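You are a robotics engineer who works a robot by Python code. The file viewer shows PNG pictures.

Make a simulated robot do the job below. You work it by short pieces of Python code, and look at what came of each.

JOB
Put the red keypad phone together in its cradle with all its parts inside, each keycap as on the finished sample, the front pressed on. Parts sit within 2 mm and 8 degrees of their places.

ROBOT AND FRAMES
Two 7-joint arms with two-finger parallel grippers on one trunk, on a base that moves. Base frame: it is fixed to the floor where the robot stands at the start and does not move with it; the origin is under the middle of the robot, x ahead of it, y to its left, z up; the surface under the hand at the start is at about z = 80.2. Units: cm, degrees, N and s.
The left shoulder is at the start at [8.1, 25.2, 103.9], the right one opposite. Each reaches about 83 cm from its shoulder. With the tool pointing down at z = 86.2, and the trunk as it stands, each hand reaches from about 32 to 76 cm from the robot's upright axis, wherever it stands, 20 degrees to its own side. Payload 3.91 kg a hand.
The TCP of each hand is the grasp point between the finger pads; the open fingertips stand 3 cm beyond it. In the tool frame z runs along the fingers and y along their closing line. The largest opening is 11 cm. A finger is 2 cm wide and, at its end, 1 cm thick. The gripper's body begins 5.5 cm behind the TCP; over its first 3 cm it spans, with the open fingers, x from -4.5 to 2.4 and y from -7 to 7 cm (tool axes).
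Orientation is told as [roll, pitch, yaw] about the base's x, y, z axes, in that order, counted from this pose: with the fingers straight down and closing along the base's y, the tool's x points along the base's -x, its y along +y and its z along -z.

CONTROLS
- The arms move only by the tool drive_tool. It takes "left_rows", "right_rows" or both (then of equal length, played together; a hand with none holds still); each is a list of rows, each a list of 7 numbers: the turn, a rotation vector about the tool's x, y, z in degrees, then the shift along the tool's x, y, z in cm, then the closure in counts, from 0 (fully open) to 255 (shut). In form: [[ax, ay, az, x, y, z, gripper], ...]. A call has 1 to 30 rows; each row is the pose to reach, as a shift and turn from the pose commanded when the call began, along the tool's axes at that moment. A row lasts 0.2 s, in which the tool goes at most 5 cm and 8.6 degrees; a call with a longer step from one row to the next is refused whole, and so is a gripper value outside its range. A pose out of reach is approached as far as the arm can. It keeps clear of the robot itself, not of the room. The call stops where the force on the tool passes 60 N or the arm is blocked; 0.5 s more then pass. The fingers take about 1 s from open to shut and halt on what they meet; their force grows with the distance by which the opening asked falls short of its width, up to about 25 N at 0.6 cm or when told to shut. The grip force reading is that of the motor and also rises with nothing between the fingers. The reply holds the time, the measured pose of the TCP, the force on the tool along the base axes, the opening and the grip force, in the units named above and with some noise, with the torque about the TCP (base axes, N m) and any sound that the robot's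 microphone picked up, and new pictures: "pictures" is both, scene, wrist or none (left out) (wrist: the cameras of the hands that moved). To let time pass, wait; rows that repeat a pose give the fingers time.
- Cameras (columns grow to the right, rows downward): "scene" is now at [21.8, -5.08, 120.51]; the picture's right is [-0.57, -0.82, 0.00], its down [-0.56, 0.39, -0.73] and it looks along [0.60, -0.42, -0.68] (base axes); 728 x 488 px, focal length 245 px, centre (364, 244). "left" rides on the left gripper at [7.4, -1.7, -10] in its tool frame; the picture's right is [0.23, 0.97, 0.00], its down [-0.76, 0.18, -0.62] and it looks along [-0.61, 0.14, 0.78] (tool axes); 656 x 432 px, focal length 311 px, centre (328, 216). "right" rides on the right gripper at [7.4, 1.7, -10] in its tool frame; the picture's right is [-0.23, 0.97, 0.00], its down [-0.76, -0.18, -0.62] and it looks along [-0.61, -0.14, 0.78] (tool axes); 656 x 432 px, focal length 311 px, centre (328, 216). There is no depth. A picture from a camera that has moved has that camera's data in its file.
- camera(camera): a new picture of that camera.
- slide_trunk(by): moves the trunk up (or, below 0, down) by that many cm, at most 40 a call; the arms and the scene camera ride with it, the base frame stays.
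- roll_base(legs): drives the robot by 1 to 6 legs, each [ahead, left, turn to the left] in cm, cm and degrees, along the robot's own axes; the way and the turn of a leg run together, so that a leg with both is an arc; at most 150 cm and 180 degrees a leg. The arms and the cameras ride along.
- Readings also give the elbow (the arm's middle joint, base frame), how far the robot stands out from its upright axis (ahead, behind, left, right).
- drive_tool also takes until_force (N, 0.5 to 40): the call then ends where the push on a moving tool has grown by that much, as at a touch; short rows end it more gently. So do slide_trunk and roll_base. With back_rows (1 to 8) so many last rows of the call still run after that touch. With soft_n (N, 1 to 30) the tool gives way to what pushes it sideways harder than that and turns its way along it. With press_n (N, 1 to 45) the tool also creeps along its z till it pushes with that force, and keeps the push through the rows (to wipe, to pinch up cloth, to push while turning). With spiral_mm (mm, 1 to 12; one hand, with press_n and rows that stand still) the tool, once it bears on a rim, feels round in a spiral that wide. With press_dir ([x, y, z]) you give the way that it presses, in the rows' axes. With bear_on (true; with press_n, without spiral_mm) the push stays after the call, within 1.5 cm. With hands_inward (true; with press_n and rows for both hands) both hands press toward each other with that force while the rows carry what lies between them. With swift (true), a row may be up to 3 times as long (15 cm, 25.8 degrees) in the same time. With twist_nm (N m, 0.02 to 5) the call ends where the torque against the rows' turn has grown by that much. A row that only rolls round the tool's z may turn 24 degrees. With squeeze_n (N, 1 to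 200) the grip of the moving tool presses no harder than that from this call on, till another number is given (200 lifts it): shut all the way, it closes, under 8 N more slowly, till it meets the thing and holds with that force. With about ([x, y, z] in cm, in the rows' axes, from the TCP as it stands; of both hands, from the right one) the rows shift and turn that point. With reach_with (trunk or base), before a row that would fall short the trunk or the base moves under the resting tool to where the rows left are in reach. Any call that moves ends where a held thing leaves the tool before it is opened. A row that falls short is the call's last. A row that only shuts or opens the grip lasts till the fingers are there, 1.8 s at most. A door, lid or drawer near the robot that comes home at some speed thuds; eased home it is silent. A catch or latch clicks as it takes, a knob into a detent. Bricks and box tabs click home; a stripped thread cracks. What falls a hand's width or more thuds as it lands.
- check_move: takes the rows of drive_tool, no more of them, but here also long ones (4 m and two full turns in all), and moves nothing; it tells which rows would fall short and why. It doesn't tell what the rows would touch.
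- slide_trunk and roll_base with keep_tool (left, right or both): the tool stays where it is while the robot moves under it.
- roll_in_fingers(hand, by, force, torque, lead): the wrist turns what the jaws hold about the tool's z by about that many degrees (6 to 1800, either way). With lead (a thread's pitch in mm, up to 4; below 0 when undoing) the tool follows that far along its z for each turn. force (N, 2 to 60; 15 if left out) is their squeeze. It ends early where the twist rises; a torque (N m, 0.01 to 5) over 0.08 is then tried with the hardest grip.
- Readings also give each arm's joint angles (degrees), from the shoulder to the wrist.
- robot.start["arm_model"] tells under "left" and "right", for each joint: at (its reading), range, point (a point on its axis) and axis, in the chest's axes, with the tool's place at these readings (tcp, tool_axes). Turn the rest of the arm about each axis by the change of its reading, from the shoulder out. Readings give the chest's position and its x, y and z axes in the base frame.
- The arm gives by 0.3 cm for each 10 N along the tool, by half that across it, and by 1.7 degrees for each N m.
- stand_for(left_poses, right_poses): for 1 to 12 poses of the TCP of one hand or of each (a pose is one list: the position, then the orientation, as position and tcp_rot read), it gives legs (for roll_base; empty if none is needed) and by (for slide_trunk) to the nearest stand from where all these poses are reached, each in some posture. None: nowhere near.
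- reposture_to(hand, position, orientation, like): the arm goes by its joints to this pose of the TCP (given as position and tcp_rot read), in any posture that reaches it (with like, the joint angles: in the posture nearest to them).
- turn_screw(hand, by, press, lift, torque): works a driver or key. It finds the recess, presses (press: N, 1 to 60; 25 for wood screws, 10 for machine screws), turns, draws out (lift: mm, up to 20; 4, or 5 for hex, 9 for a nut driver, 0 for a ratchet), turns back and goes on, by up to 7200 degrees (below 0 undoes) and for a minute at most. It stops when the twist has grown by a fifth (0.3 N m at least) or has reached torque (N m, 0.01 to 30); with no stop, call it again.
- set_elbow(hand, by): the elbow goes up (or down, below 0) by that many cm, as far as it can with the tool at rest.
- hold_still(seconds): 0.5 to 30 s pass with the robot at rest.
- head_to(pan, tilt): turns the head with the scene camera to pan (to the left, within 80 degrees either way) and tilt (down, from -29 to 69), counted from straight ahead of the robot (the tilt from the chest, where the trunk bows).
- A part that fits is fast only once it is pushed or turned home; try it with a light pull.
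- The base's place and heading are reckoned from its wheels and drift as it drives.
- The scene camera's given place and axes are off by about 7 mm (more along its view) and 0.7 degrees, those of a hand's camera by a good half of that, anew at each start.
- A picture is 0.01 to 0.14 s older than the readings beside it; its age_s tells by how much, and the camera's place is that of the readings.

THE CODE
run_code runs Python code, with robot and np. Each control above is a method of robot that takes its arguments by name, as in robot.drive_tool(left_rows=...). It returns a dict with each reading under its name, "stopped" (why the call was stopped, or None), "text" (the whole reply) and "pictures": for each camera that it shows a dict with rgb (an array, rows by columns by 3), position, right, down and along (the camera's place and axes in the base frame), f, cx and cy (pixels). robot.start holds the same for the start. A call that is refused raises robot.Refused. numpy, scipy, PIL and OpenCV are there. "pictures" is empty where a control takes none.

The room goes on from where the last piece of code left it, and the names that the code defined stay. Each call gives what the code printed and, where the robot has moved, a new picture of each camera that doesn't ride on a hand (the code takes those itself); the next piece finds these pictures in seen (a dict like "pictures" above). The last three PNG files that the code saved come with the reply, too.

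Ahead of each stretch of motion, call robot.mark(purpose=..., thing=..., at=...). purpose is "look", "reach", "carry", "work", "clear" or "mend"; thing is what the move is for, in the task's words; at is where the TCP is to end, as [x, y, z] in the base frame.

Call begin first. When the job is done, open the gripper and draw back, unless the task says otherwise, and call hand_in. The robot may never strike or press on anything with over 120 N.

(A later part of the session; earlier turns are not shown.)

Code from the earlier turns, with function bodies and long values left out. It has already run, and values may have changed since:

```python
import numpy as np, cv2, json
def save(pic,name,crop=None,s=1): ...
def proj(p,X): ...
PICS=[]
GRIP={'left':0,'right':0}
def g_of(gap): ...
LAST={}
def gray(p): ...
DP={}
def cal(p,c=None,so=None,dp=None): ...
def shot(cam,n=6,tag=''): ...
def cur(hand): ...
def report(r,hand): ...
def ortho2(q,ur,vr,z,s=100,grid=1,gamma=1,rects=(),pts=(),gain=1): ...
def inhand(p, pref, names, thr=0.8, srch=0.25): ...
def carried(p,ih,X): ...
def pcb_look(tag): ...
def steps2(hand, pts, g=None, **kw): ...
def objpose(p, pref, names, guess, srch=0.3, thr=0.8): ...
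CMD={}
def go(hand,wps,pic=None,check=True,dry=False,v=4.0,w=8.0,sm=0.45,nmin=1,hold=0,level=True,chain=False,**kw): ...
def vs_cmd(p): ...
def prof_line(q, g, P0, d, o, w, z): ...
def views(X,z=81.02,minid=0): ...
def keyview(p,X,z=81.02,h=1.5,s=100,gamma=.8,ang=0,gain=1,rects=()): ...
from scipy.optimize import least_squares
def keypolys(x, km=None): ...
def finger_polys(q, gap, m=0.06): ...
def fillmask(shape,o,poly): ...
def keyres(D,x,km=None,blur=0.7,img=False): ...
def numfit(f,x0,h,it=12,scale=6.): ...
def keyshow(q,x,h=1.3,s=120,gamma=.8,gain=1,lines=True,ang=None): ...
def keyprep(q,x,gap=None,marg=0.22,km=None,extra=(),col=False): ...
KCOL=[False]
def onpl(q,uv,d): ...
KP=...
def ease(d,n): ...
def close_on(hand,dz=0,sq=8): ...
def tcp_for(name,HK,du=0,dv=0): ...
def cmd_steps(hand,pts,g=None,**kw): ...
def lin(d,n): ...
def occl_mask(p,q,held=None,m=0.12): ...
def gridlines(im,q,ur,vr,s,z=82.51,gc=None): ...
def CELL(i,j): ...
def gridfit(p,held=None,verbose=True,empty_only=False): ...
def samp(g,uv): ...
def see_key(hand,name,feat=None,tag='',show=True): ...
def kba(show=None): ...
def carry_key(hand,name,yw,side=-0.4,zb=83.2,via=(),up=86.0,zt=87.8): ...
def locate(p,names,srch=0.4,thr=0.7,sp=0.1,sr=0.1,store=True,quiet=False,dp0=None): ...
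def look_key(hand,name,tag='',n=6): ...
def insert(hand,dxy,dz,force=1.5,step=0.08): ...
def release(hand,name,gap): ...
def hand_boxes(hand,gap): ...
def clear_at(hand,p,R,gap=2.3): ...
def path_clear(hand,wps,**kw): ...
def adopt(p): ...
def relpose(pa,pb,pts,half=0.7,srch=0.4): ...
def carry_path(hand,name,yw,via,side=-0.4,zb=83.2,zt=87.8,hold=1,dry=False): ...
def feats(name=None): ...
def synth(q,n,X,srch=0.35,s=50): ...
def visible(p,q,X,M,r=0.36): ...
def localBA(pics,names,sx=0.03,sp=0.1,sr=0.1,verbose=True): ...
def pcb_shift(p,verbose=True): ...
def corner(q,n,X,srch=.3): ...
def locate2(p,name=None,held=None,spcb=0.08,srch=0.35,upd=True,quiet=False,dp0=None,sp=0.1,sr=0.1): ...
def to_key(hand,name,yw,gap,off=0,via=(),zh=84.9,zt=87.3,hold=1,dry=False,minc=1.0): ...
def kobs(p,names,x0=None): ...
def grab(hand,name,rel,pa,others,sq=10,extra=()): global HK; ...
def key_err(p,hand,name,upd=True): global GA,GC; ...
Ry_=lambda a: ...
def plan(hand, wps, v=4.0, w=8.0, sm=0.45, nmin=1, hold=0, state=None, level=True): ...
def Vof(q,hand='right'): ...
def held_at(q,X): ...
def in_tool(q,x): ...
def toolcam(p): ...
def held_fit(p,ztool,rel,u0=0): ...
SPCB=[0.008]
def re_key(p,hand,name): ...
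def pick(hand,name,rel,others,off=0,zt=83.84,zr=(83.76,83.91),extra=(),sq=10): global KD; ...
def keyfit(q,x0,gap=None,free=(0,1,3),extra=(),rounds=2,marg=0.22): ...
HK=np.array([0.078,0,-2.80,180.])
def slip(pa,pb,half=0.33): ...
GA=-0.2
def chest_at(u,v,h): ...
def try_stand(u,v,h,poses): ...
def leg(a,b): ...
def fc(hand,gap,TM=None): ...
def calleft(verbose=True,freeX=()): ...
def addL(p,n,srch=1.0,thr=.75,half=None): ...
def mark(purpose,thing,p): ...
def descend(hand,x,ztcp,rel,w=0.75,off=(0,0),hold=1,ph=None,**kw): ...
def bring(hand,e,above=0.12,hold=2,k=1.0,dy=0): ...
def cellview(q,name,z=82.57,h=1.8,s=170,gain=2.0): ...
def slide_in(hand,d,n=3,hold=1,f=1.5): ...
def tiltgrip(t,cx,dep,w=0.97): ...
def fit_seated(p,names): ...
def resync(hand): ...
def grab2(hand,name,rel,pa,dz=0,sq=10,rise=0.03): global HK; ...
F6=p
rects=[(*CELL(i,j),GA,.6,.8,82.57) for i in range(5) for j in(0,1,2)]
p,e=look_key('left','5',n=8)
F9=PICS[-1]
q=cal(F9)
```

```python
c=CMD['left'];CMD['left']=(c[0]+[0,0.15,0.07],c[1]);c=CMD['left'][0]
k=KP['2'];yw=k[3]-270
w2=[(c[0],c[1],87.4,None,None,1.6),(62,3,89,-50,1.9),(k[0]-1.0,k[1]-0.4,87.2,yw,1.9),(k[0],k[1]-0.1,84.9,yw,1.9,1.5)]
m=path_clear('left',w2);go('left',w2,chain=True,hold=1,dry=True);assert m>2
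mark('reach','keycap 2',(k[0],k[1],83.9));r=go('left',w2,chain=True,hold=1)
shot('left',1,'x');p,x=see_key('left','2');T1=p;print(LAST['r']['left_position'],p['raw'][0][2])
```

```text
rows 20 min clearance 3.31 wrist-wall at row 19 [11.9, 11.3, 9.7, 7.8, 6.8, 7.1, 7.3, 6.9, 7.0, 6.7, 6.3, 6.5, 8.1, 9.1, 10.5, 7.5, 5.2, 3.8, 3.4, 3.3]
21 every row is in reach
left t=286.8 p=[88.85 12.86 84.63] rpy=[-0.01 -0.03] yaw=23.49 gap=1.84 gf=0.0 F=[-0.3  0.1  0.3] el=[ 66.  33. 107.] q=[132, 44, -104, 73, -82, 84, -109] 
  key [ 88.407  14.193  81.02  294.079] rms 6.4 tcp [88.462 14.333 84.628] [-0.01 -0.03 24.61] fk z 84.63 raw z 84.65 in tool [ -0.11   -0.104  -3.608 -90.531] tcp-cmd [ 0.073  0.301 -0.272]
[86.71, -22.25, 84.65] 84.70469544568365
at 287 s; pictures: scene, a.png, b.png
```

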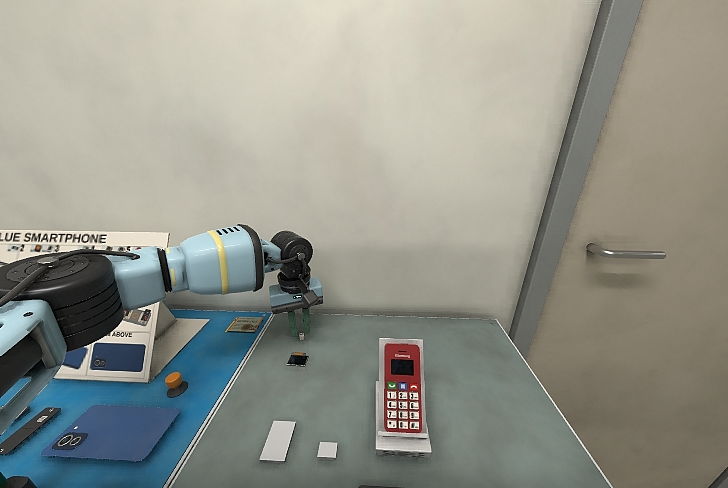

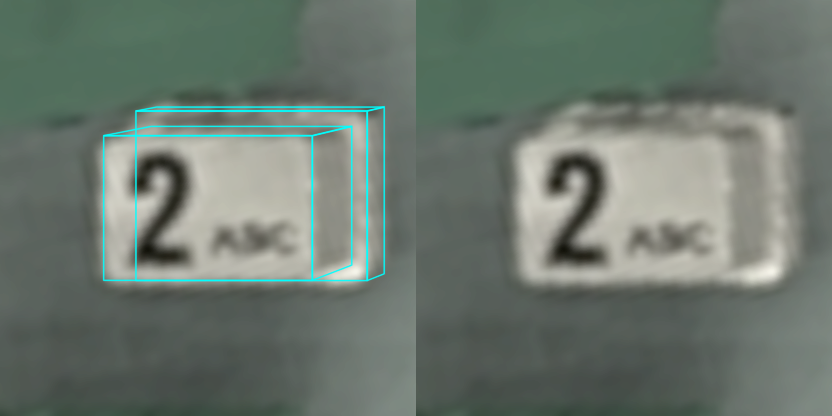

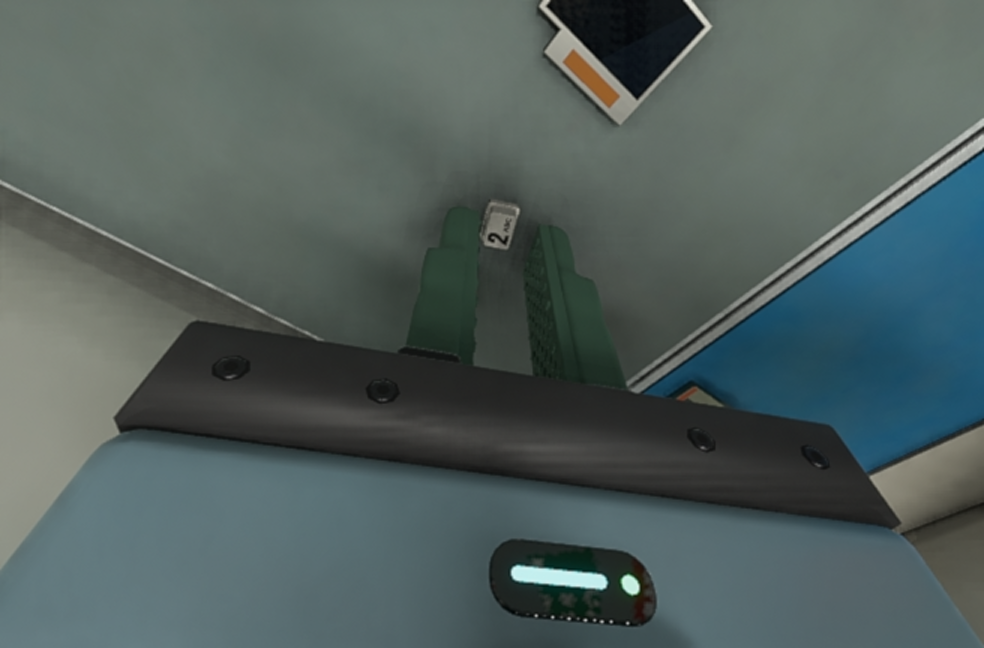

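```python
KP['2']=np.r_[x[:3],294.35]
D=(-0.05,-0.15,-0.76,-0.25);r=cmd_steps('left',ease(D,2)+[D],until_force=3)
shot('left',1,'x');p,x=see_key('left','2',tag='low');T2=p;zr=LAST['r']['left_position'][2];print(zr,p['raw'][0][2])
KP['2']=np.r_[x[:3],294.35];zz=0.6*p['tp'][0][2]+0.2*zr+0.2*p['raw'][0][2];pre=in_tool(cal(p),x);print(zz)
if 83.845<zz<83.925 and abs(pre[0])<0.2 and abs(pre[1])<0.25: T3=grab2('left','2',-90,T2,rise=0.0)
```

```text
left t=287.7 p=[88.8  12.49 83.99] rpy=[-0.09  0.  ] yaw=23.37 gap=1.84 gf=0.1 F=[-0.3 -0.   0.8] el=[ 66.  33. 106.] q=[131, 44, -104, 73, -82, 83, -109] 
   fk moved [-0.042 -0.37  -0.643] [-0.09 -0.   -0.12] asked [-0.05 -0.15 -0.76 -0.25]
  key [ 88.353  14.065  81.02  293.799] rms 6.3 tcp [88.427 13.962 83.986] [-0.09  0.   24.49] fk z 83.99 raw z 84.04 in tool [ -0.025   0.13   -2.966 -90.69 ] tcp-cmd [ 0.089  0.08  -0.154]
84.04 84.10230950701359
84.01989990347057
at 288 s; pictures: scene, a.png, b.png
```

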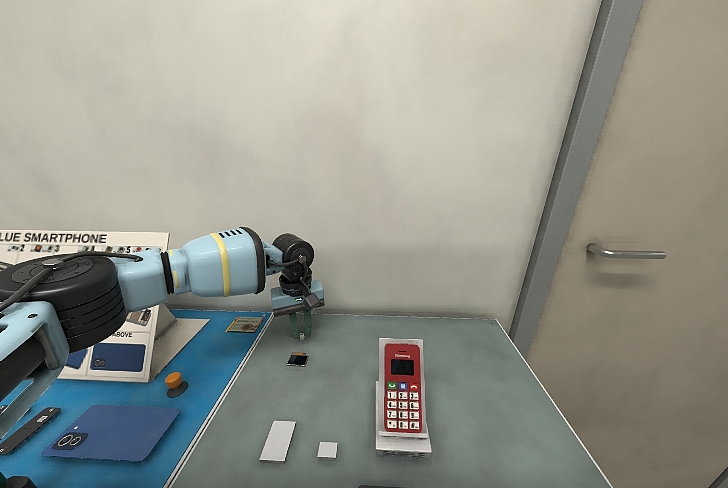

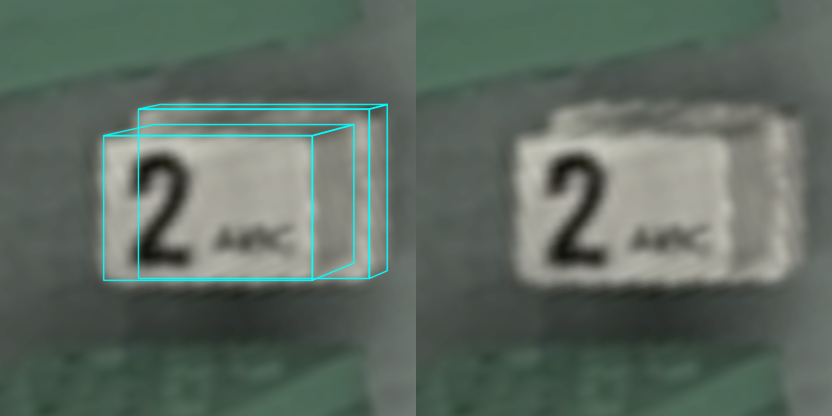

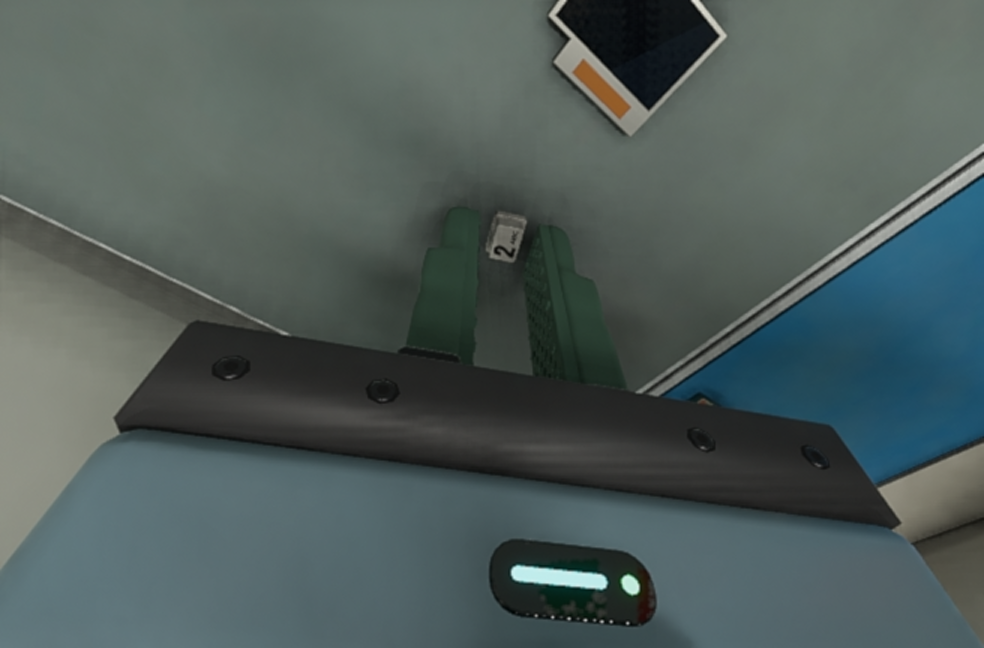

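```python
r=cmd_steps('left',[(0,0.04,-0.14,-0.3)]*2)
shot('left',1,'x');p,x=see_key('left','2',tag='low2');T2b=p;zr=LAST['r']['left_position'][2];print(zr,p['raw'][0][2])
KP['2']=np.r_[x[:3],294.2];zz=0.6*p['tp'][0][2]+0.2*zr+0.2*p['raw'][0][2];pre=in_tool(cal(p),x);print(zz)
if 83.83<zz<83.925 and abs(pre[0])<0.2 and abs(pre[1])<0.25: T3=grab2('left','2',-90,T2b,rise=0.0)
```

```text
left t=288.4 p=[88.8 12.6 83.8] rpy=[-0.03  0.03] yaw=22.86 gap=1.84 gf=0.2 F=[0.1 0.  0.6] el=[ 66.  33. 106.] q=[131, 44, -104, 73, -82, 83, -110] 
   fk moved [-0.001  0.111 -0.188] [ 0.05  0.05 -0.51] asked [ 0.    0.04 -0.14 -0.3 ]
  key [ 88.354  14.136  81.02  294.223] rms 4.9 tcp [88.423 14.073 83.797] [-0.03  0.03 23.98] fk z 83.80 raw z 83.92 in tool [ -0.036   0.087  -2.777 -89.753] tcp-cmd [ 0.085  0.151 -0.203]
83.92 83.98499484462681
83.85933848375977
left t=289.6 p=[88.74 12.59 83.91] rpy=[-0.   -0.02] yaw=22.86 gap=0.01 gf=6.1 F=[-2.   1.4  2.8] el=[ 66.  33. 106.] q=[131, 44, -104, 73, -82, 83, -110] 
   extra: {'left_mean force': [-0.25, 0.95, 1.81]}
   fk moved [-0.062 -0.014  0.109]
  expected [ 0.026  0.075 -2.886]
  held [ -0.181   0.     -2.886 -90.   ] 1.5
  HK [ -0.181   0.     -2.886 -90.   ] gap 0.01
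at 290 s; pictures: scene, a.png, b.png
```

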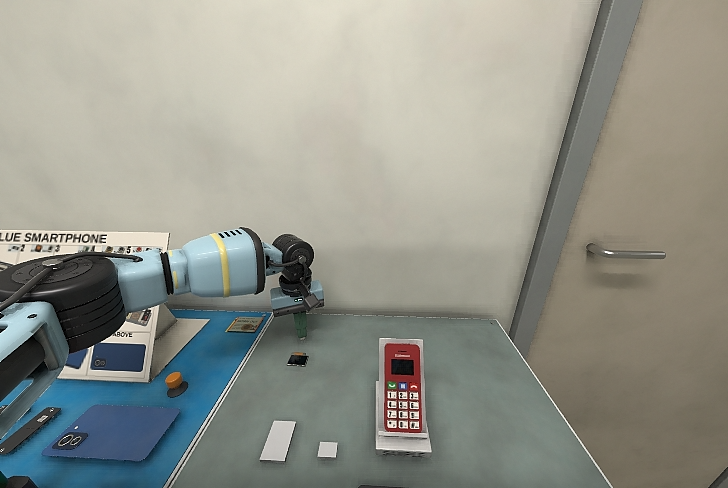

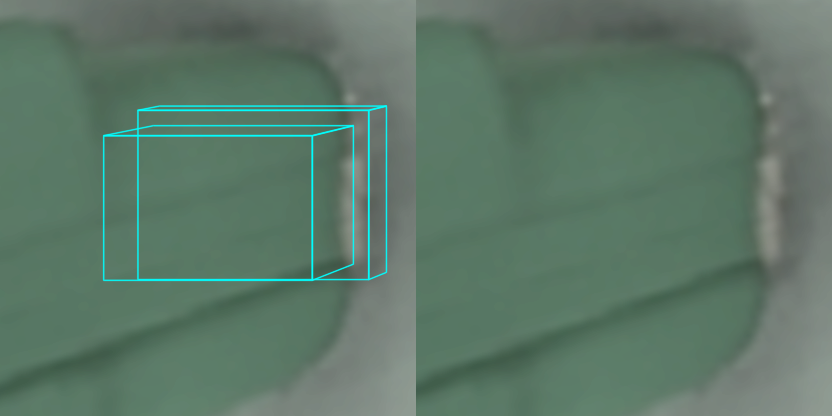

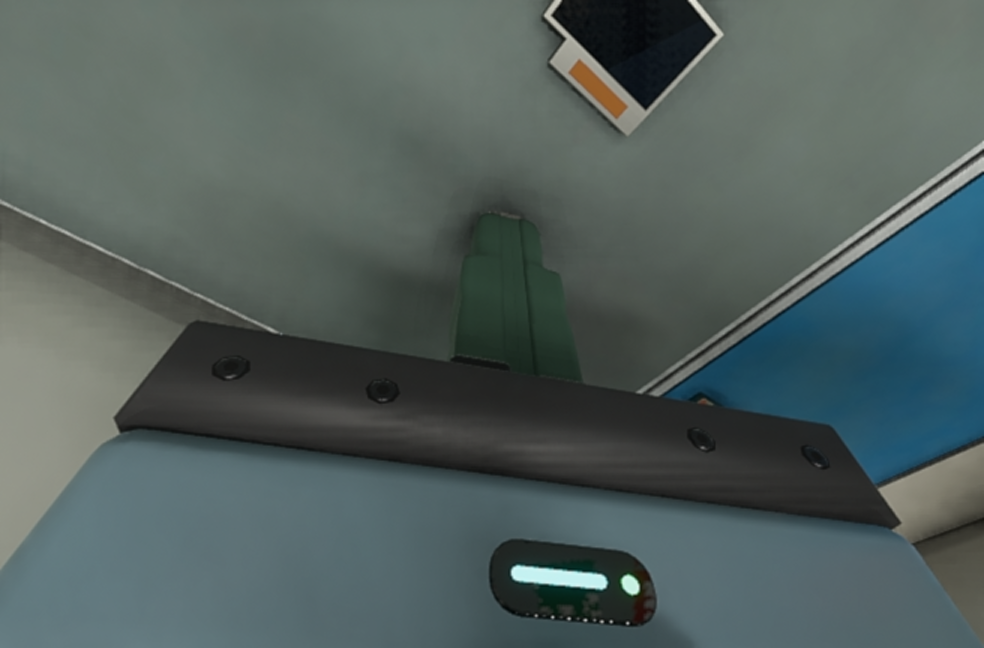

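```python
mark('mend','keycap 2',(KP['2'][0],KP['2'][1],83.85))
R=cur('left')[1];up=(R.T@[0,0,0.3]).round(4).tolist();g=g_of(1.85)
r=robot.drive_tool(left_rows=[[0,0,0,*up,255],[0,0,0,*up,g]]);GRIP['left']=g;report(r,'left');CMD['left']=(CMD['left'][0]+[0,0,0.3],CMD['left'][1])
shot('left',1,'x');p,x=see_key('left','2',tag='again');T4=p;zr=LAST['r']['left_position'][2];print(zr,p['raw'][0][2])
```

```text
left t=290.3 p=[88.87 12.64 84.15] rpy=[-0.06 -0.11] yaw=22.95 gap=1.79 gf=0.1 F=[ 0.4  0.4 -0.3] el=[ 66.  33. 107.] q=[131, 44, -104, 72, -82, 83, -110] 
  key [ 88.465  14.088  81.02  293.512] rms 6.5 tcp [88.495 14.113 84.146] [-0.06 -0.11 24.06] fk z 84.15 raw z 84.23 in tool [ -0.043  -0.008  -3.126 -90.552] tcp-cmd [ 0.157  0.191 -0.154]
84.23 84.36352678557857
at 290 s; pictures: scene, a.png, b.png
```

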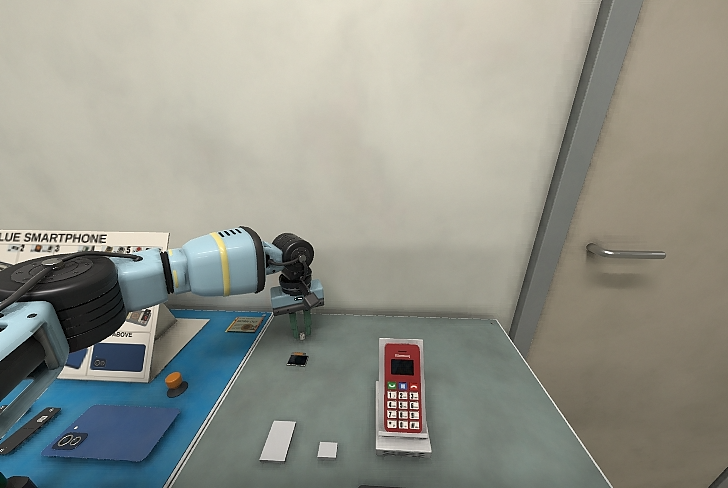

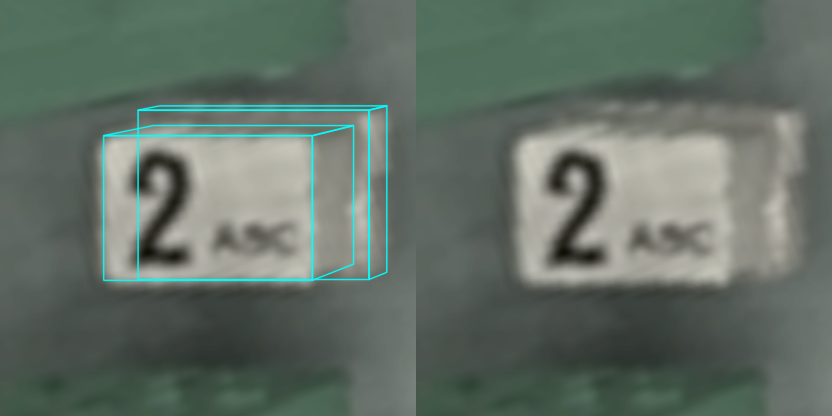

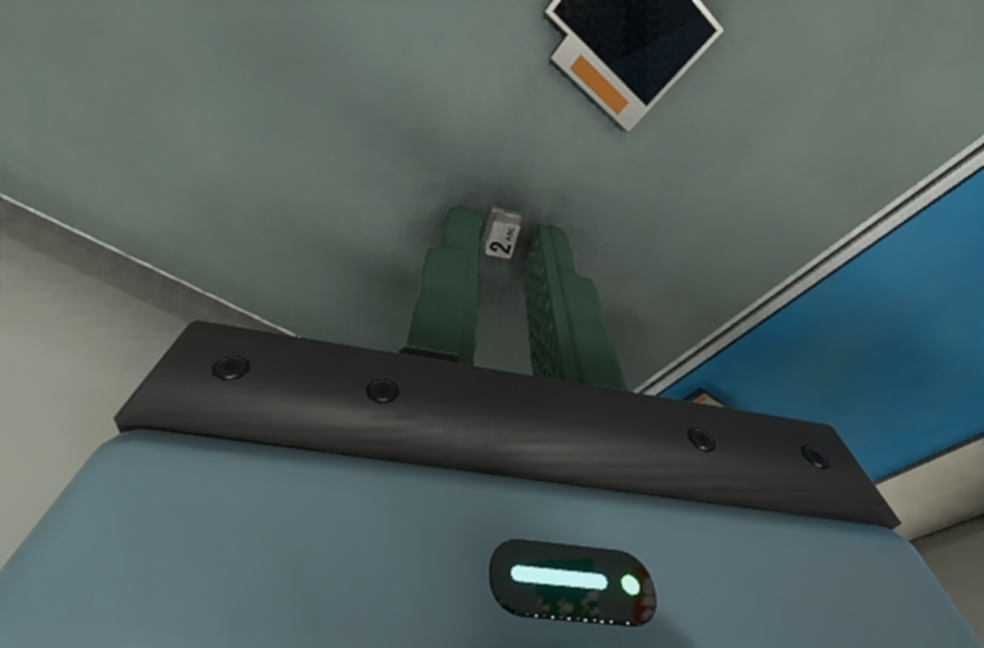

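```python
def planeshift(pa,pb,regions,sr=0.06,sp=0.15):
    # direct alignment of table-plane regions [(u,v,z,half)] : returns dp of pb that best maps onto pa
    qa=cal(pa);ga=cv2.GaussianBlur(gray(pa),(0,0),0.7);gb=cv2.GaussianBlur(gray(pb),(0,0),0.7);Xs=[]
    for (u,v,z,h) in regions:
        g_=np.arange(-h,h,0.06);X=np.array([(u+a,v+b,z) for a in g_ for b in g_]);ua=proj(qa,X);ub=proj(cal(pb,dp=np.zeros(6)),X)
        ok=(ua.min(1)>6)&(ub.min(1)>6)&(ua[:,0]<650)&(ub[:,0]<650);Xs.append(X[ok])
    from scipy.ndimage import map_coordinates as mc
    S=lambda g,uv:mc(g,[uv[:,1]-.5,uv[:,0]-.5],order=3,mode='nearest')
    A=[S(ga,proj(qa,X)) for X in Xs];A=[(a-a.mean())/a.std() for a in A];d0=DP.get(pa['id'],np.zeros(6))
    def f(y):
        qb=cal(pb,dp=y);r=[]
        for a,X in zip(A,Xs):
            b=S(gb,proj(qb,X));r.append(((b-b.mean())/b.std()-a)/0.25)
        return np.r_[np.concatenate(r),(y[:3]-d0[:3])/sp,(y[3:]-d0[3:])/sr]
    s=least_squares(f,d0,loss='soft_l1',diff_step=None,x_scale=0.05);return s.x,np.sqrt(np.mean(s.fun**2))*0.25
DP[T3['id']]=np.array([0,0,84.03-T3['tp'][0][2],0,0,0.])
print('T3 fk',T3['tp'][0][2],T3['raw'][0][2])
reg=[(82.6,13.0,80.45,2.2)]
for pp in(T1,T2,T2b,T4):
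    y,e_=planeshift(T3,pp,reg);print(pp['id'],y.round(3),round(e_,3),'z %.3f'%cal(pp,dp=y)['tp'][2],'fk %.3f raw %.3f'%(pp['tp'][0][2],pp['raw'][0][2]))
```

```text
T3 fk 83.90589736593996 84.05793613828924
190 [-0.06  -0.07   0.095  0.029  0.04  -0.124] 0.054 z 84.723 fk 84.628 raw 84.705
192 [-0.013  0.045  0.11   0.01   0.015 -0.02 ] 0.05 z 84.095 fk 83.986 raw 84.102
194 [-0.015 -0.023  0.105 -0.004 -0.002 -0.016] 0.041 z 83.902 fk 83.797 raw 83.985
198 [-0.045 -0.06   0.095  0.01   0.03  -0.101] 0.047 z 84.241 fk 84.146 raw 84.364
at 290 s; pictures: none, as the robot has not moved
```

```python
DP[T3['id']]=np.array([0,0,84.045-T3['tp'][0][2],0,0,0.])
D=(-0.02,0.0,-0.39,-0.2);r=cmd_steps('left',[D,D],until_force=3)
shot('left',1,'x');p=shot('left',8,'2 low3');T5=p
y,e_=planeshift(T3,p,reg);DP[p['id']]=y;q=cal(p);KCOL[0]=False;x,ee=keyfit(q,KP['2'],gap=p['gap']);pre=in_tool(q,x)
print('z %.3f'%q['tp'][2],'fk %.3f raw %.3f'%(p['tp'][0][2],p['raw'][0][2]),LAST['r']['left_position'][2],x.round(2),pre.round(3))
KP['2']=x.copy()
if 83.81<q['tp'][2]<83.885 and abs(pre[0])<0.2 and abs(pre[1])<0.25: T6=grab2('left','2',-90,T5,rise=0.0,sq=7)
```

```text
left t=290.9 p=[88.75 12.58 83.82] rpy=[-0.05 -0.11] yaw=22.83 gap=1.79 gf=0.1 F=[ 0.3  0.3 -0.7] el=[ 66.  33. 106.] q=[131, 44, -104, 73, -82, 83, -109] 
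   fk moved [-0.124 -0.057 -0.323] [ 0.01  0.01 -0.11] asked [-0.02  0.   -0.39 -0.2 ]
z 83.931 fk 83.823 raw 84.023 83.89 [ 88.47  14.06  81.02 293.9 ] [  0.104  -0.018  -2.911 -90.07 ]
at 291 s; pictures: scene
```

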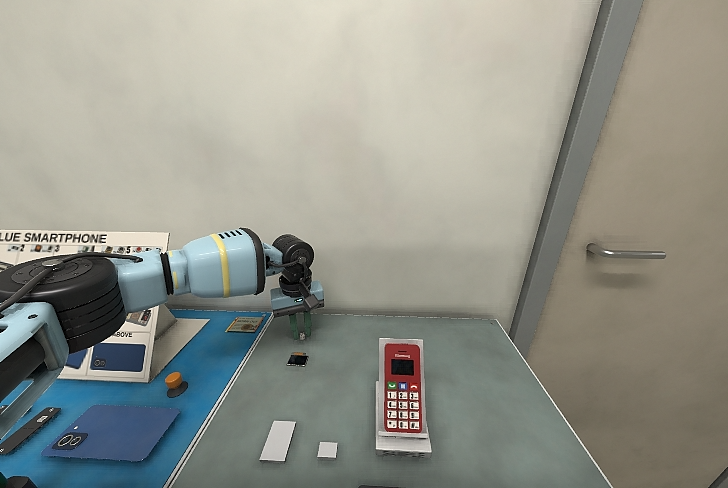

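```python
D=(0.04,0.0,-0.08,0);r=cmd_steps('left',[D,D])
shot('left',1,'x');p=shot('left',8,'2 low4');T5=p
y,e_=planeshift(T3,p,reg);DP[p['id']]=y;q=cal(p);KCOL[0]=False;x,ee=keyfit(q,KP['2'],gap=p['gap']);pre=in_tool(q,x)
print('z %.3f'%q['tp'][2],'fk %.3f raw %.3f'%(p['tp'][0][2],p['raw'][0][2]),LAST['r']['left_position'][2],x.round(2),pre.round(3))
KP['2']=x.copy()
if 83.80<q['tp'][2]<83.885 and abs(pre[0])<0.2 and abs(pre[1])<0.25: T6=grab2('left','2',-90,T5,rise=0.0,sq=7)
```

```text
left t=291.4 p=[88.77 12.65 83.68] rpy=[ 0.02 -0.08] yaw=22.94 gap=1.79 gf=0.0 F=[ 0.2 -0.1 -1.1] el=[ 66.  33. 106.] q=[131, 44, -104, 73, -82, 83, -109] 
   fk moved [ 0.019  0.066 -0.141] [0.05 0.05 0.11] asked [ 0.04  0.   -0.08  0.  ]
z 83.822 fk 83.682 raw 83.897 83.88 [ 88.46  14.07  81.02 293.39] [  0.092  -0.019  -2.802 -90.613]
left t=292.4 p=[88.75 12.66 83.73] rpy=[-0.08 -0.06] yaw=22.93 gap=0.83 gf=16.2 F=[-0.6 -0.8 -0.6] el=[ 66.  33. 106.] q=[131, 44, -104, 73, -82, 83, -109] 
   extra: {'left_mean force': [-0.35, 0.12, -0.18]}
   fk moved [-0.014  0.011  0.044]
  expected [ 0.1   -0.035 -2.846]
  held [  0.138   0.     -2.846 -90.   ] 6.8
  HK [  0.138   0.     -2.846 -90.   ] gap 0.83
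at 292 s; pictures: scene, a.png, b.png
```

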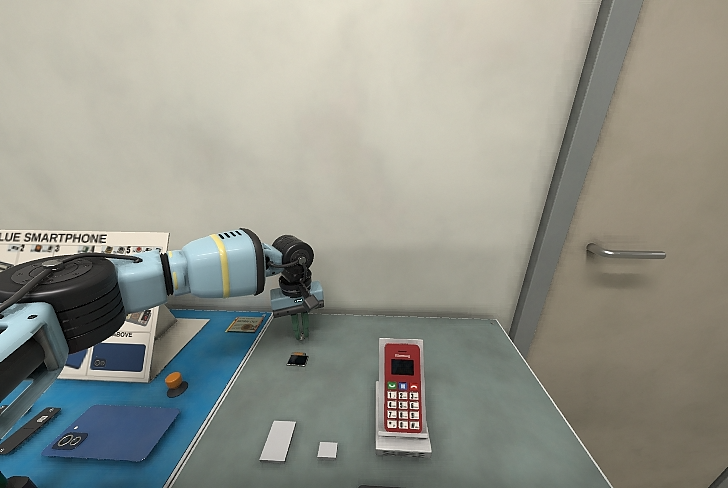

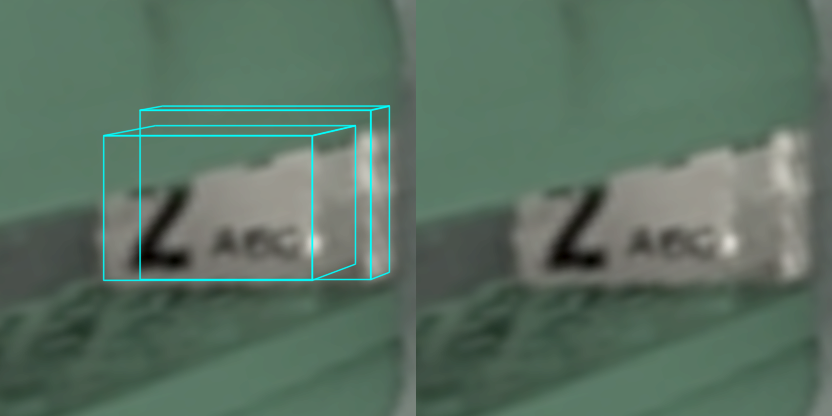

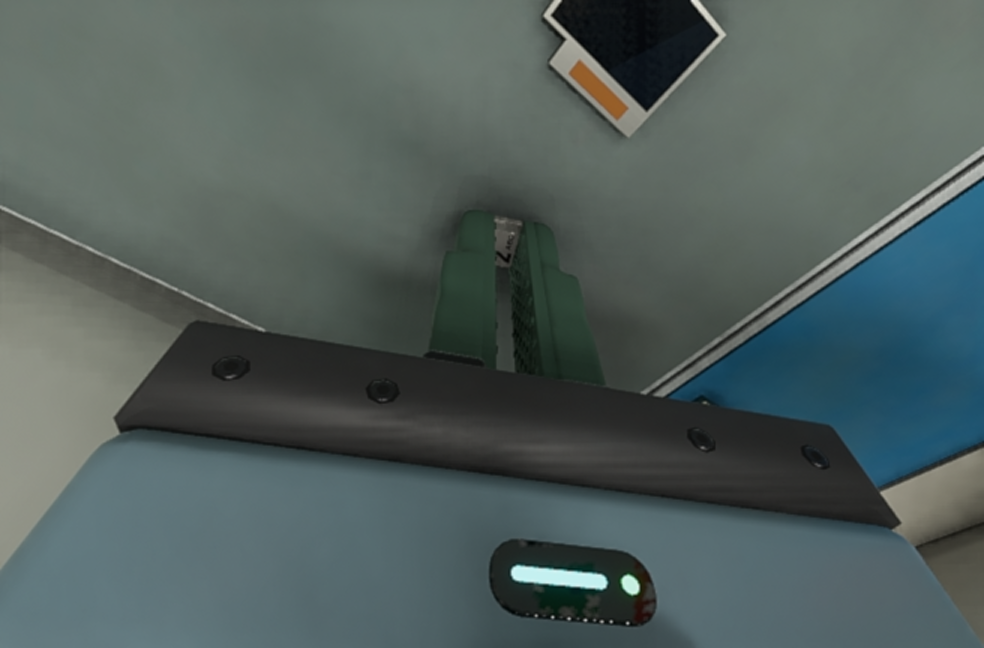

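```python
y,e_=planeshift(T3,T6,reg);print(cal(T6,dp=y)['tp'],cal(T5)['tp'])
HK[:3]=(0.115,0,-2.81)
via=[(85,13.5,88.3,28,None),(63,6,89.5,68,None)]
carry_path('left','2',90,via,side=0.0,zb=83.4,dry=True)
r=carry_path('left','2',90,via,side=0.0,zb=83.4)
SPCB[0]=0.03
shot('left',1,'x');p,e=look_key('left','2',n=8);T7=p;q=cal(p);SLY=0.1;slip(T6,p,half=0.25);t,hk=held_fit(p,HK[2],HK[3],HK[0]);print(LAST['r']['left_position'],p['raw'][0][2],p['tp'][0][2],list(p['loc']))
xs=fit_seated(p,['red','*','#','9'])
save(p,'b.png',s=1.5);save(ortho2(q,(46,54),(-9.5,-3),82.57,s=130,gain=2.0,gamma=.6,rects=rects),'a.png')
```

```text
[88.35413363 14.09984804 83.83755111] [88.36583113 14.04517861 83.82155946]
rows 16 min clearance 3.41 wrist-wall at row 0 [3.4, 4.2, 6.3, 9.2, 8.0, 7.2, 7.4, 8.3, 8.4, 7.9, 6.7, 7.1, 8.7, 10.1, 10.7, 10.8]
17 every row is in reach
rows 16 min clearance 3.41 wrist-wall at row 0 [3.4, 4.2, 6.3, 9.2, 8.0, 7.2, 7.4, 8.3, 8.4, 7.9, 6.7, 7.1, 8.7, 10.1, 10.7, 10.8]
left t=296.3 p=[51.46 -6.85 87.02] rpy=[0.09 0.  ] yaw=88.83 gap=0.82 gf=15.8 F=[-0.3  0.4 -0.1] el=[ 66.  19. 114.] q=[142, 19, -103, 127, -79, 74, 34] 
located 206 dp [ 0.003 -0.02   0.007 -0.088  0.094 -0.324] fix 3 pcb 4 rms 0.23 pcb shift [ 0.016 -0.028 -0.173]  dropped []
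  grid shift [0 0] turn -0.0 U [] V []
  tcp [51.475 -6.117 87.028] [ 0.18  0.09 89.63] | to cell [-0.089 -0.143 -0.848] dyaw 0.17 | tcp-cmd [0.1   0.149 0.018] GC [50.056 -6.147] -0.2
  slip in fingers [-0.003  0.006  0.   ] 0.97
  held [  0.123   0.     -2.81  -90.   ] 5.1
[44.78, -26.14, 87.0] 87.03948338965657 87.02142719846657 ['scr0', 'scr2', 'scr3', 'Pd41', 'Ppcb_sq', 'Ppc1', 'Pfr']
   red [52.703 -7.867 83.07  -0.365] 5.0 vs placed [-0.066 -0.022] vs cell [0.013 0.009]
   * [47.428 -4.427 83.07   0.574] 9.1 vs placed [0.004 0.036] vs cell [ 0.006 -0.009]
   # [47.384 -7.859 83.07  -0.044] 8.7 vs placed [0.006 0.004] vs cell [-0.026 -0.001]
   9 [48.744 -7.851 83.07   0.1  ] 7.4 vs placed [0.037 0.014] vs cell [0.014 0.012]
at 296 s; pictures: scene, b.png, a.png
```

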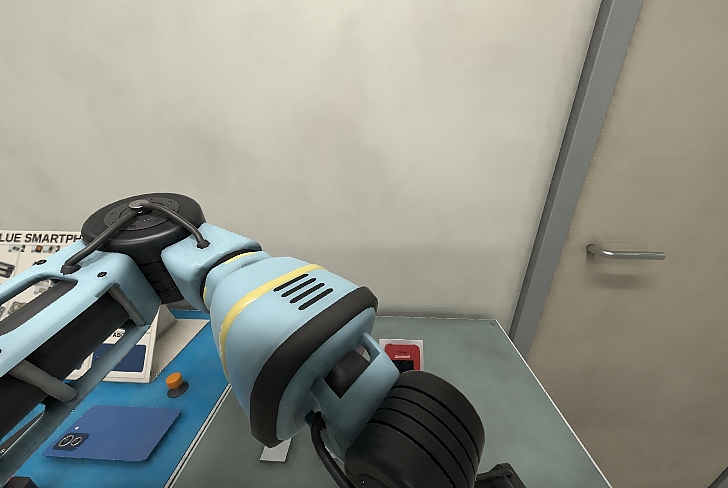

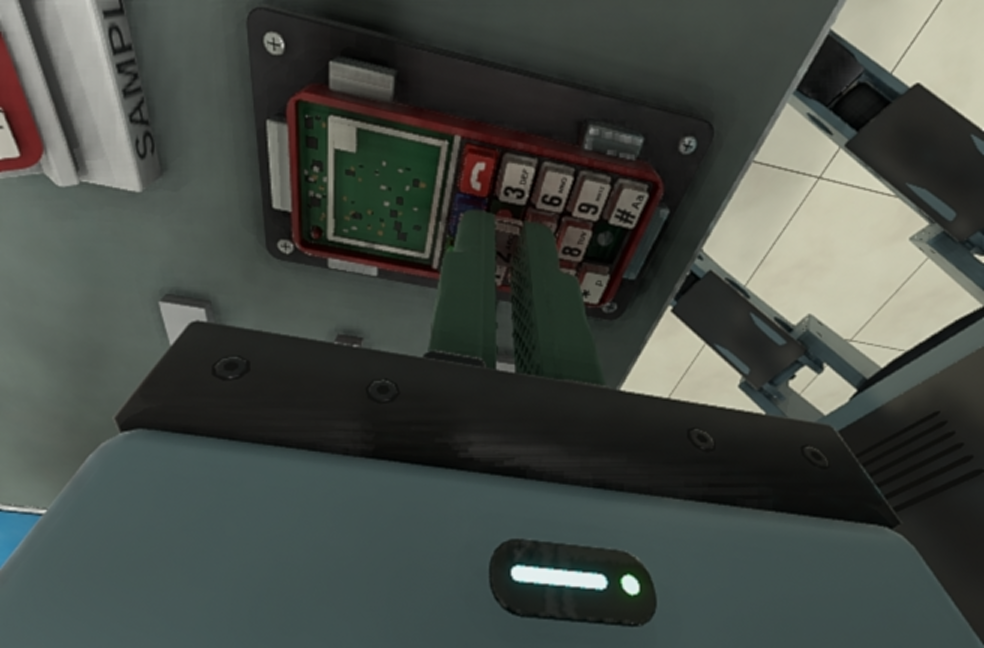

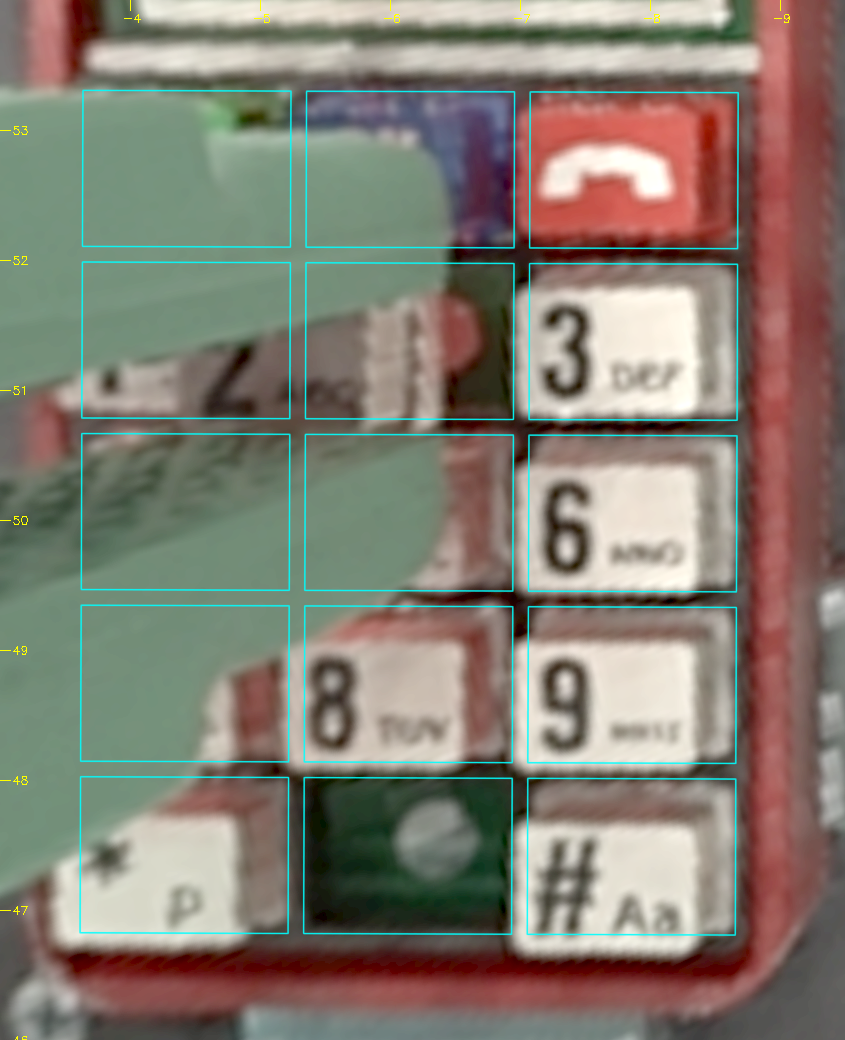

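```python
HK[0]=0.12
d=(e[0]*0.8,e[1]);dz=e[2]+0.17
r=cmd_steps('left',[(*d,dz*0.35,0.1),(*d,dz,0.1),(*d,dz,0.1),(*d,dz,0.1)])
shot('left',1,'x');p,e=look_key('left','2',n=8);T8=p;q=cal(p);print(LAST['r']['left_position'],p['raw'][0][2],p['tp'][0][2],list(p['loc']))
xs=fit_seated(p,['red','#','9'])
save(ortho2(q,(46,54),(-9.5,-3),82.57,s=130,gain=2.0,gamma=.6,rects=rects),'a.png')
```

```text
left t=297.1 p=[51.37 -6.98 86.31] rpy=[0.29 0.03] yaw=88.86 gap=0.82 gf=15.9 F=[ 0.2 -0.3  0. ] el=[ 66.  19. 113.] q=[142, 18, -103, 127, -80, 74, 34] 
   extra: {'left_mean force': [0.12, 0.01, -0.19]}
   fk moved [-0.089 -0.13  -0.709] [-0.02  0.21  0.03] asked [-0.071 -0.143 -0.678  0.1  ]
located 208 dp [ 0.032  0.002  0.    -0.067  0.062 -0.338] fix 3 pcb 4 rms 0.20 pcb shift [ 0.015 -0.027 -0.117]  dropped []
  grid shift [0 0] turn -0.0 U [] V []
  tcp [51.417 -6.227 86.312] [ 0.35  0.1  89.64] | to cell [-0.02  -0.039 -0.132] dyaw 0.16 | tcp-cmd [ 0.113  0.183 -0.019] GC [50.056 -6.147] -0.2
[44.69, -26.2, 86.4] 86.4355156612485 86.31233228739336 ['scr0', 'scr2', 'scr3', 'Pd41', 'Ppcb_sq', 'Ppc1', 'Pfr']
   red [52.712 -7.865 83.07  -0.45 ] 4.6 vs placed [-0.058 -0.019] vs cell [0.022 0.011]
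   # [47.384 -7.862 83.07   0.357] 9.5 vs placed [0.006 0.001] vs cell [-0.026 -0.004]
   9 [48.745 -7.849 83.07   0.074] 10.2 vs placed [0.038 0.016] vs cell [0.015 0.014]
at 297 s; pictures: scene, a.png
```

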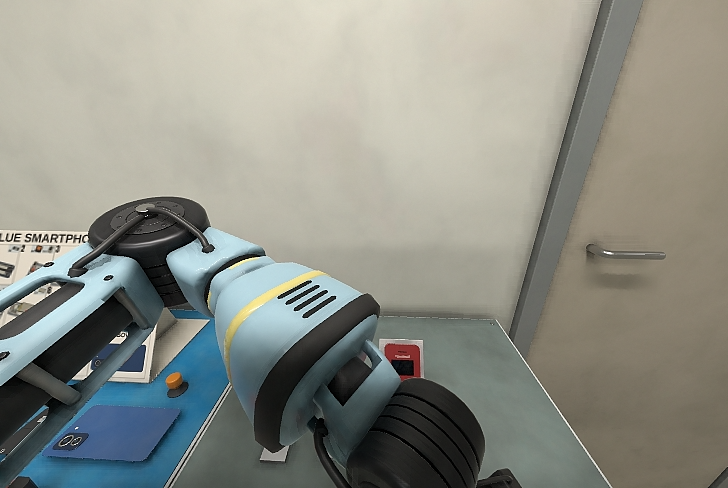

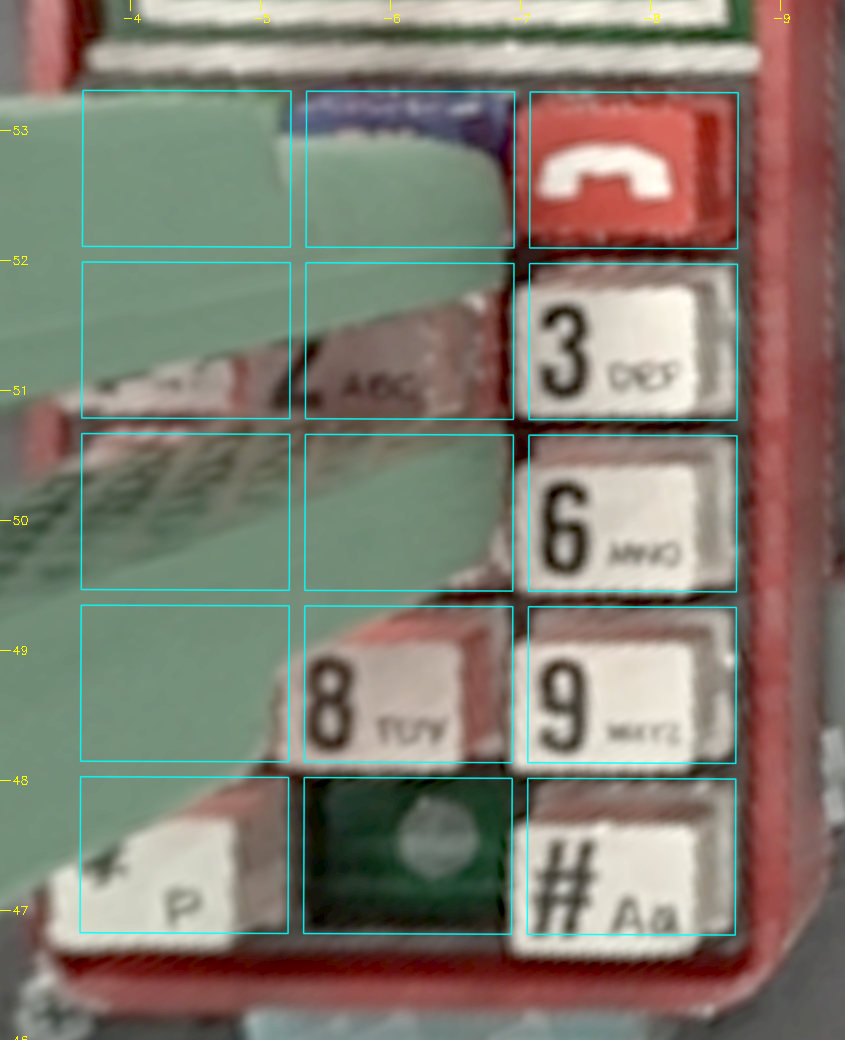

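```python
r=slide_in('left',(-0.015,-0.035),2,3)
shot('left',1,'x');p,e=look_key('left','2',n=8);T9=p;q=cal(p);print(LAST['r']['left_position'],p['raw'][0][2],p['tp'][0][2],list(p['loc']));slip(T8,p,half=.25)
xs=fit_seated(p,['red','#','9'])
save(ortho2(q,(46,54),(-9.5,-3),82.57,s=130,gain=2.0,gamma=.6,rects=rects),'a.png')
```

```text
left t=298.3 p=[51.34 -7.02 86.1 ] rpy=[0.2  0.01] yaw=88.72 gap=0.82 gf=16.2 F=[-0.6  0.7  0. ] el=[ 67.  19. 113.] q=[142, 18, -103, 127, -80, 74, 34] 
   extra: {'left_mean force': [-0.02, -0.21, 0.44]}
   fk moved [-0.033 -0.043 -0.212] [ 0.01 -0.09 -0.14] asked [-0.015 -0.035  0.     0.   ]
located 210 dp [ 0.088 -0.019  0.014 -0.063  0.059 -0.227] fix 3 pcb 4 rms 0.24 pcb shift [ 0.014 -0.032 -0.144]  dropped []
  grid shift [0 0] turn -0.0 U [] V []
  tcp [51.442 -6.291 86.114] [ 0.26  0.08 89.61] | to cell [-0.05   0.024  0.066] dyaw 0.19 | tcp-cmd [ 0.152  0.154 -0.218] GC [50.056 -6.147] -0.2
[44.64, -26.3, 86.03] 86.07242124250874 86.10072074790295 ['scr0', 'scr2', 'scr3', 'Pd41', 'Ppcb_sq', 'Ppc1', 'Pfr']
  slip in fingers [-0.     0.001  0.   ] 1.0
   red [52.716 -7.888 83.07  -0.107] 5.0 vs placed [-0.053 -0.042] vs cell [ 0.026 -0.012]
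   # [47.39  -7.867 83.07   0.362] 11.3 vs placed [ 0.012 -0.004] vs cell [-0.02  -0.009]
   9 [48.752 -7.858 83.07  -0.011] 9.9 vs placed [0.045 0.006] vs cell [0.022 0.005]
at 298 s; pictures: scene, a.png
```

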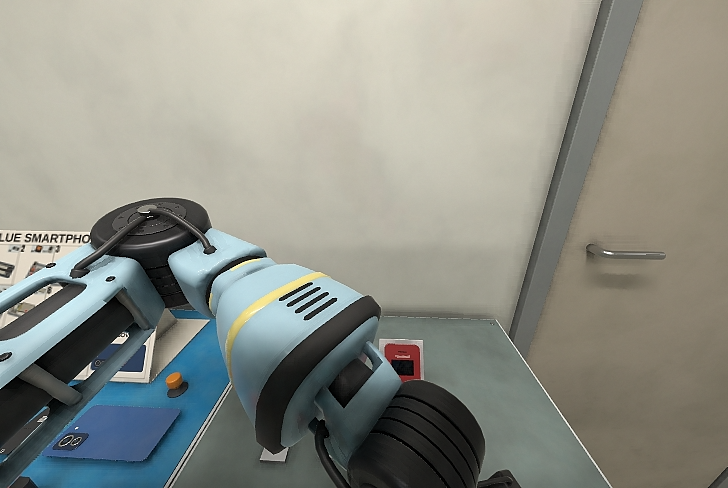

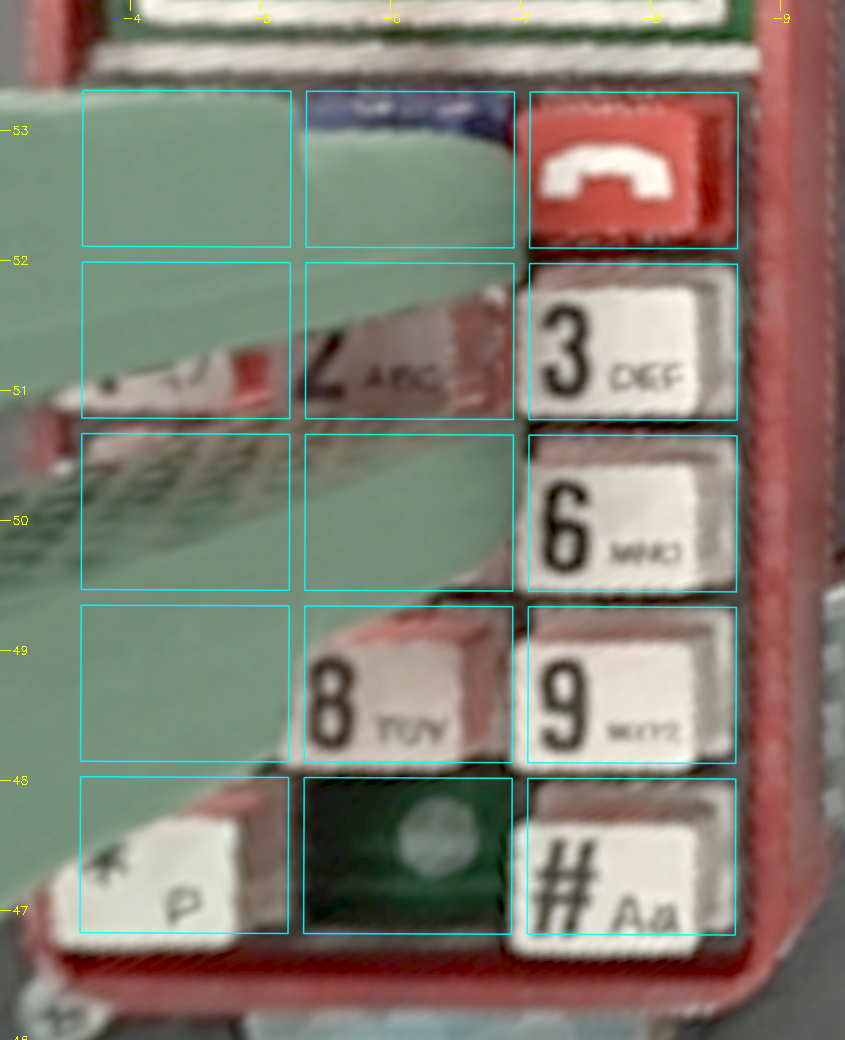

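```python
CMD['left']=(np.r_[CMD['left'][0][:2],86.11],CMD['left'][1])
out=release('left','2',1.35,lift=0.05);T10=PICS[-1];q=cal(T10)
save(ortho2(q,(46,54),(-9.5,-3),83.07,s=120,gain=1.8,gamma=.7,rects=[(*CELL(i,j),GA,.45,.65,83.07) for i in range(5) for j in(0,1,2)]),'b.png')
print(CMD['left'][0])
```

```text
left t=299.0 p=[51.34 -7.02 86.1 ] rpy=[0.2  0.01] yaw=88.72 gap=1.34 gf=0.0 F=[ 0.3 -0.3 -0.1] el=[ 66.  19. 113.] q=[142, 18, -103, 127, -80, 74, 34] 
   fk moved [-0.001  0.001 -0.002] 0.0 asked [0.   0.   0.05 1.35] 0
located 211 dp [ 0.091 -0.018  0.025 -0.012  0.008 -0.297] fix 2 pcb 4 rms 0.09 pcb shift [ 0.02  -0.033 -0.172]  dropped ['scr2']
  grid shift [0 0] turn -0.0 U [] V []
  placed [51.417 -6.21  83.07   0.702] 8.6 off cell [ 0.041 -0.058] tcp [51.444 -6.288 86.124] tcp-cmd [0.154 0.157 0.014]
[51.28940422 -6.44498254 86.10412784]
at 299 s; pictures: scene, a.png, b.png
```

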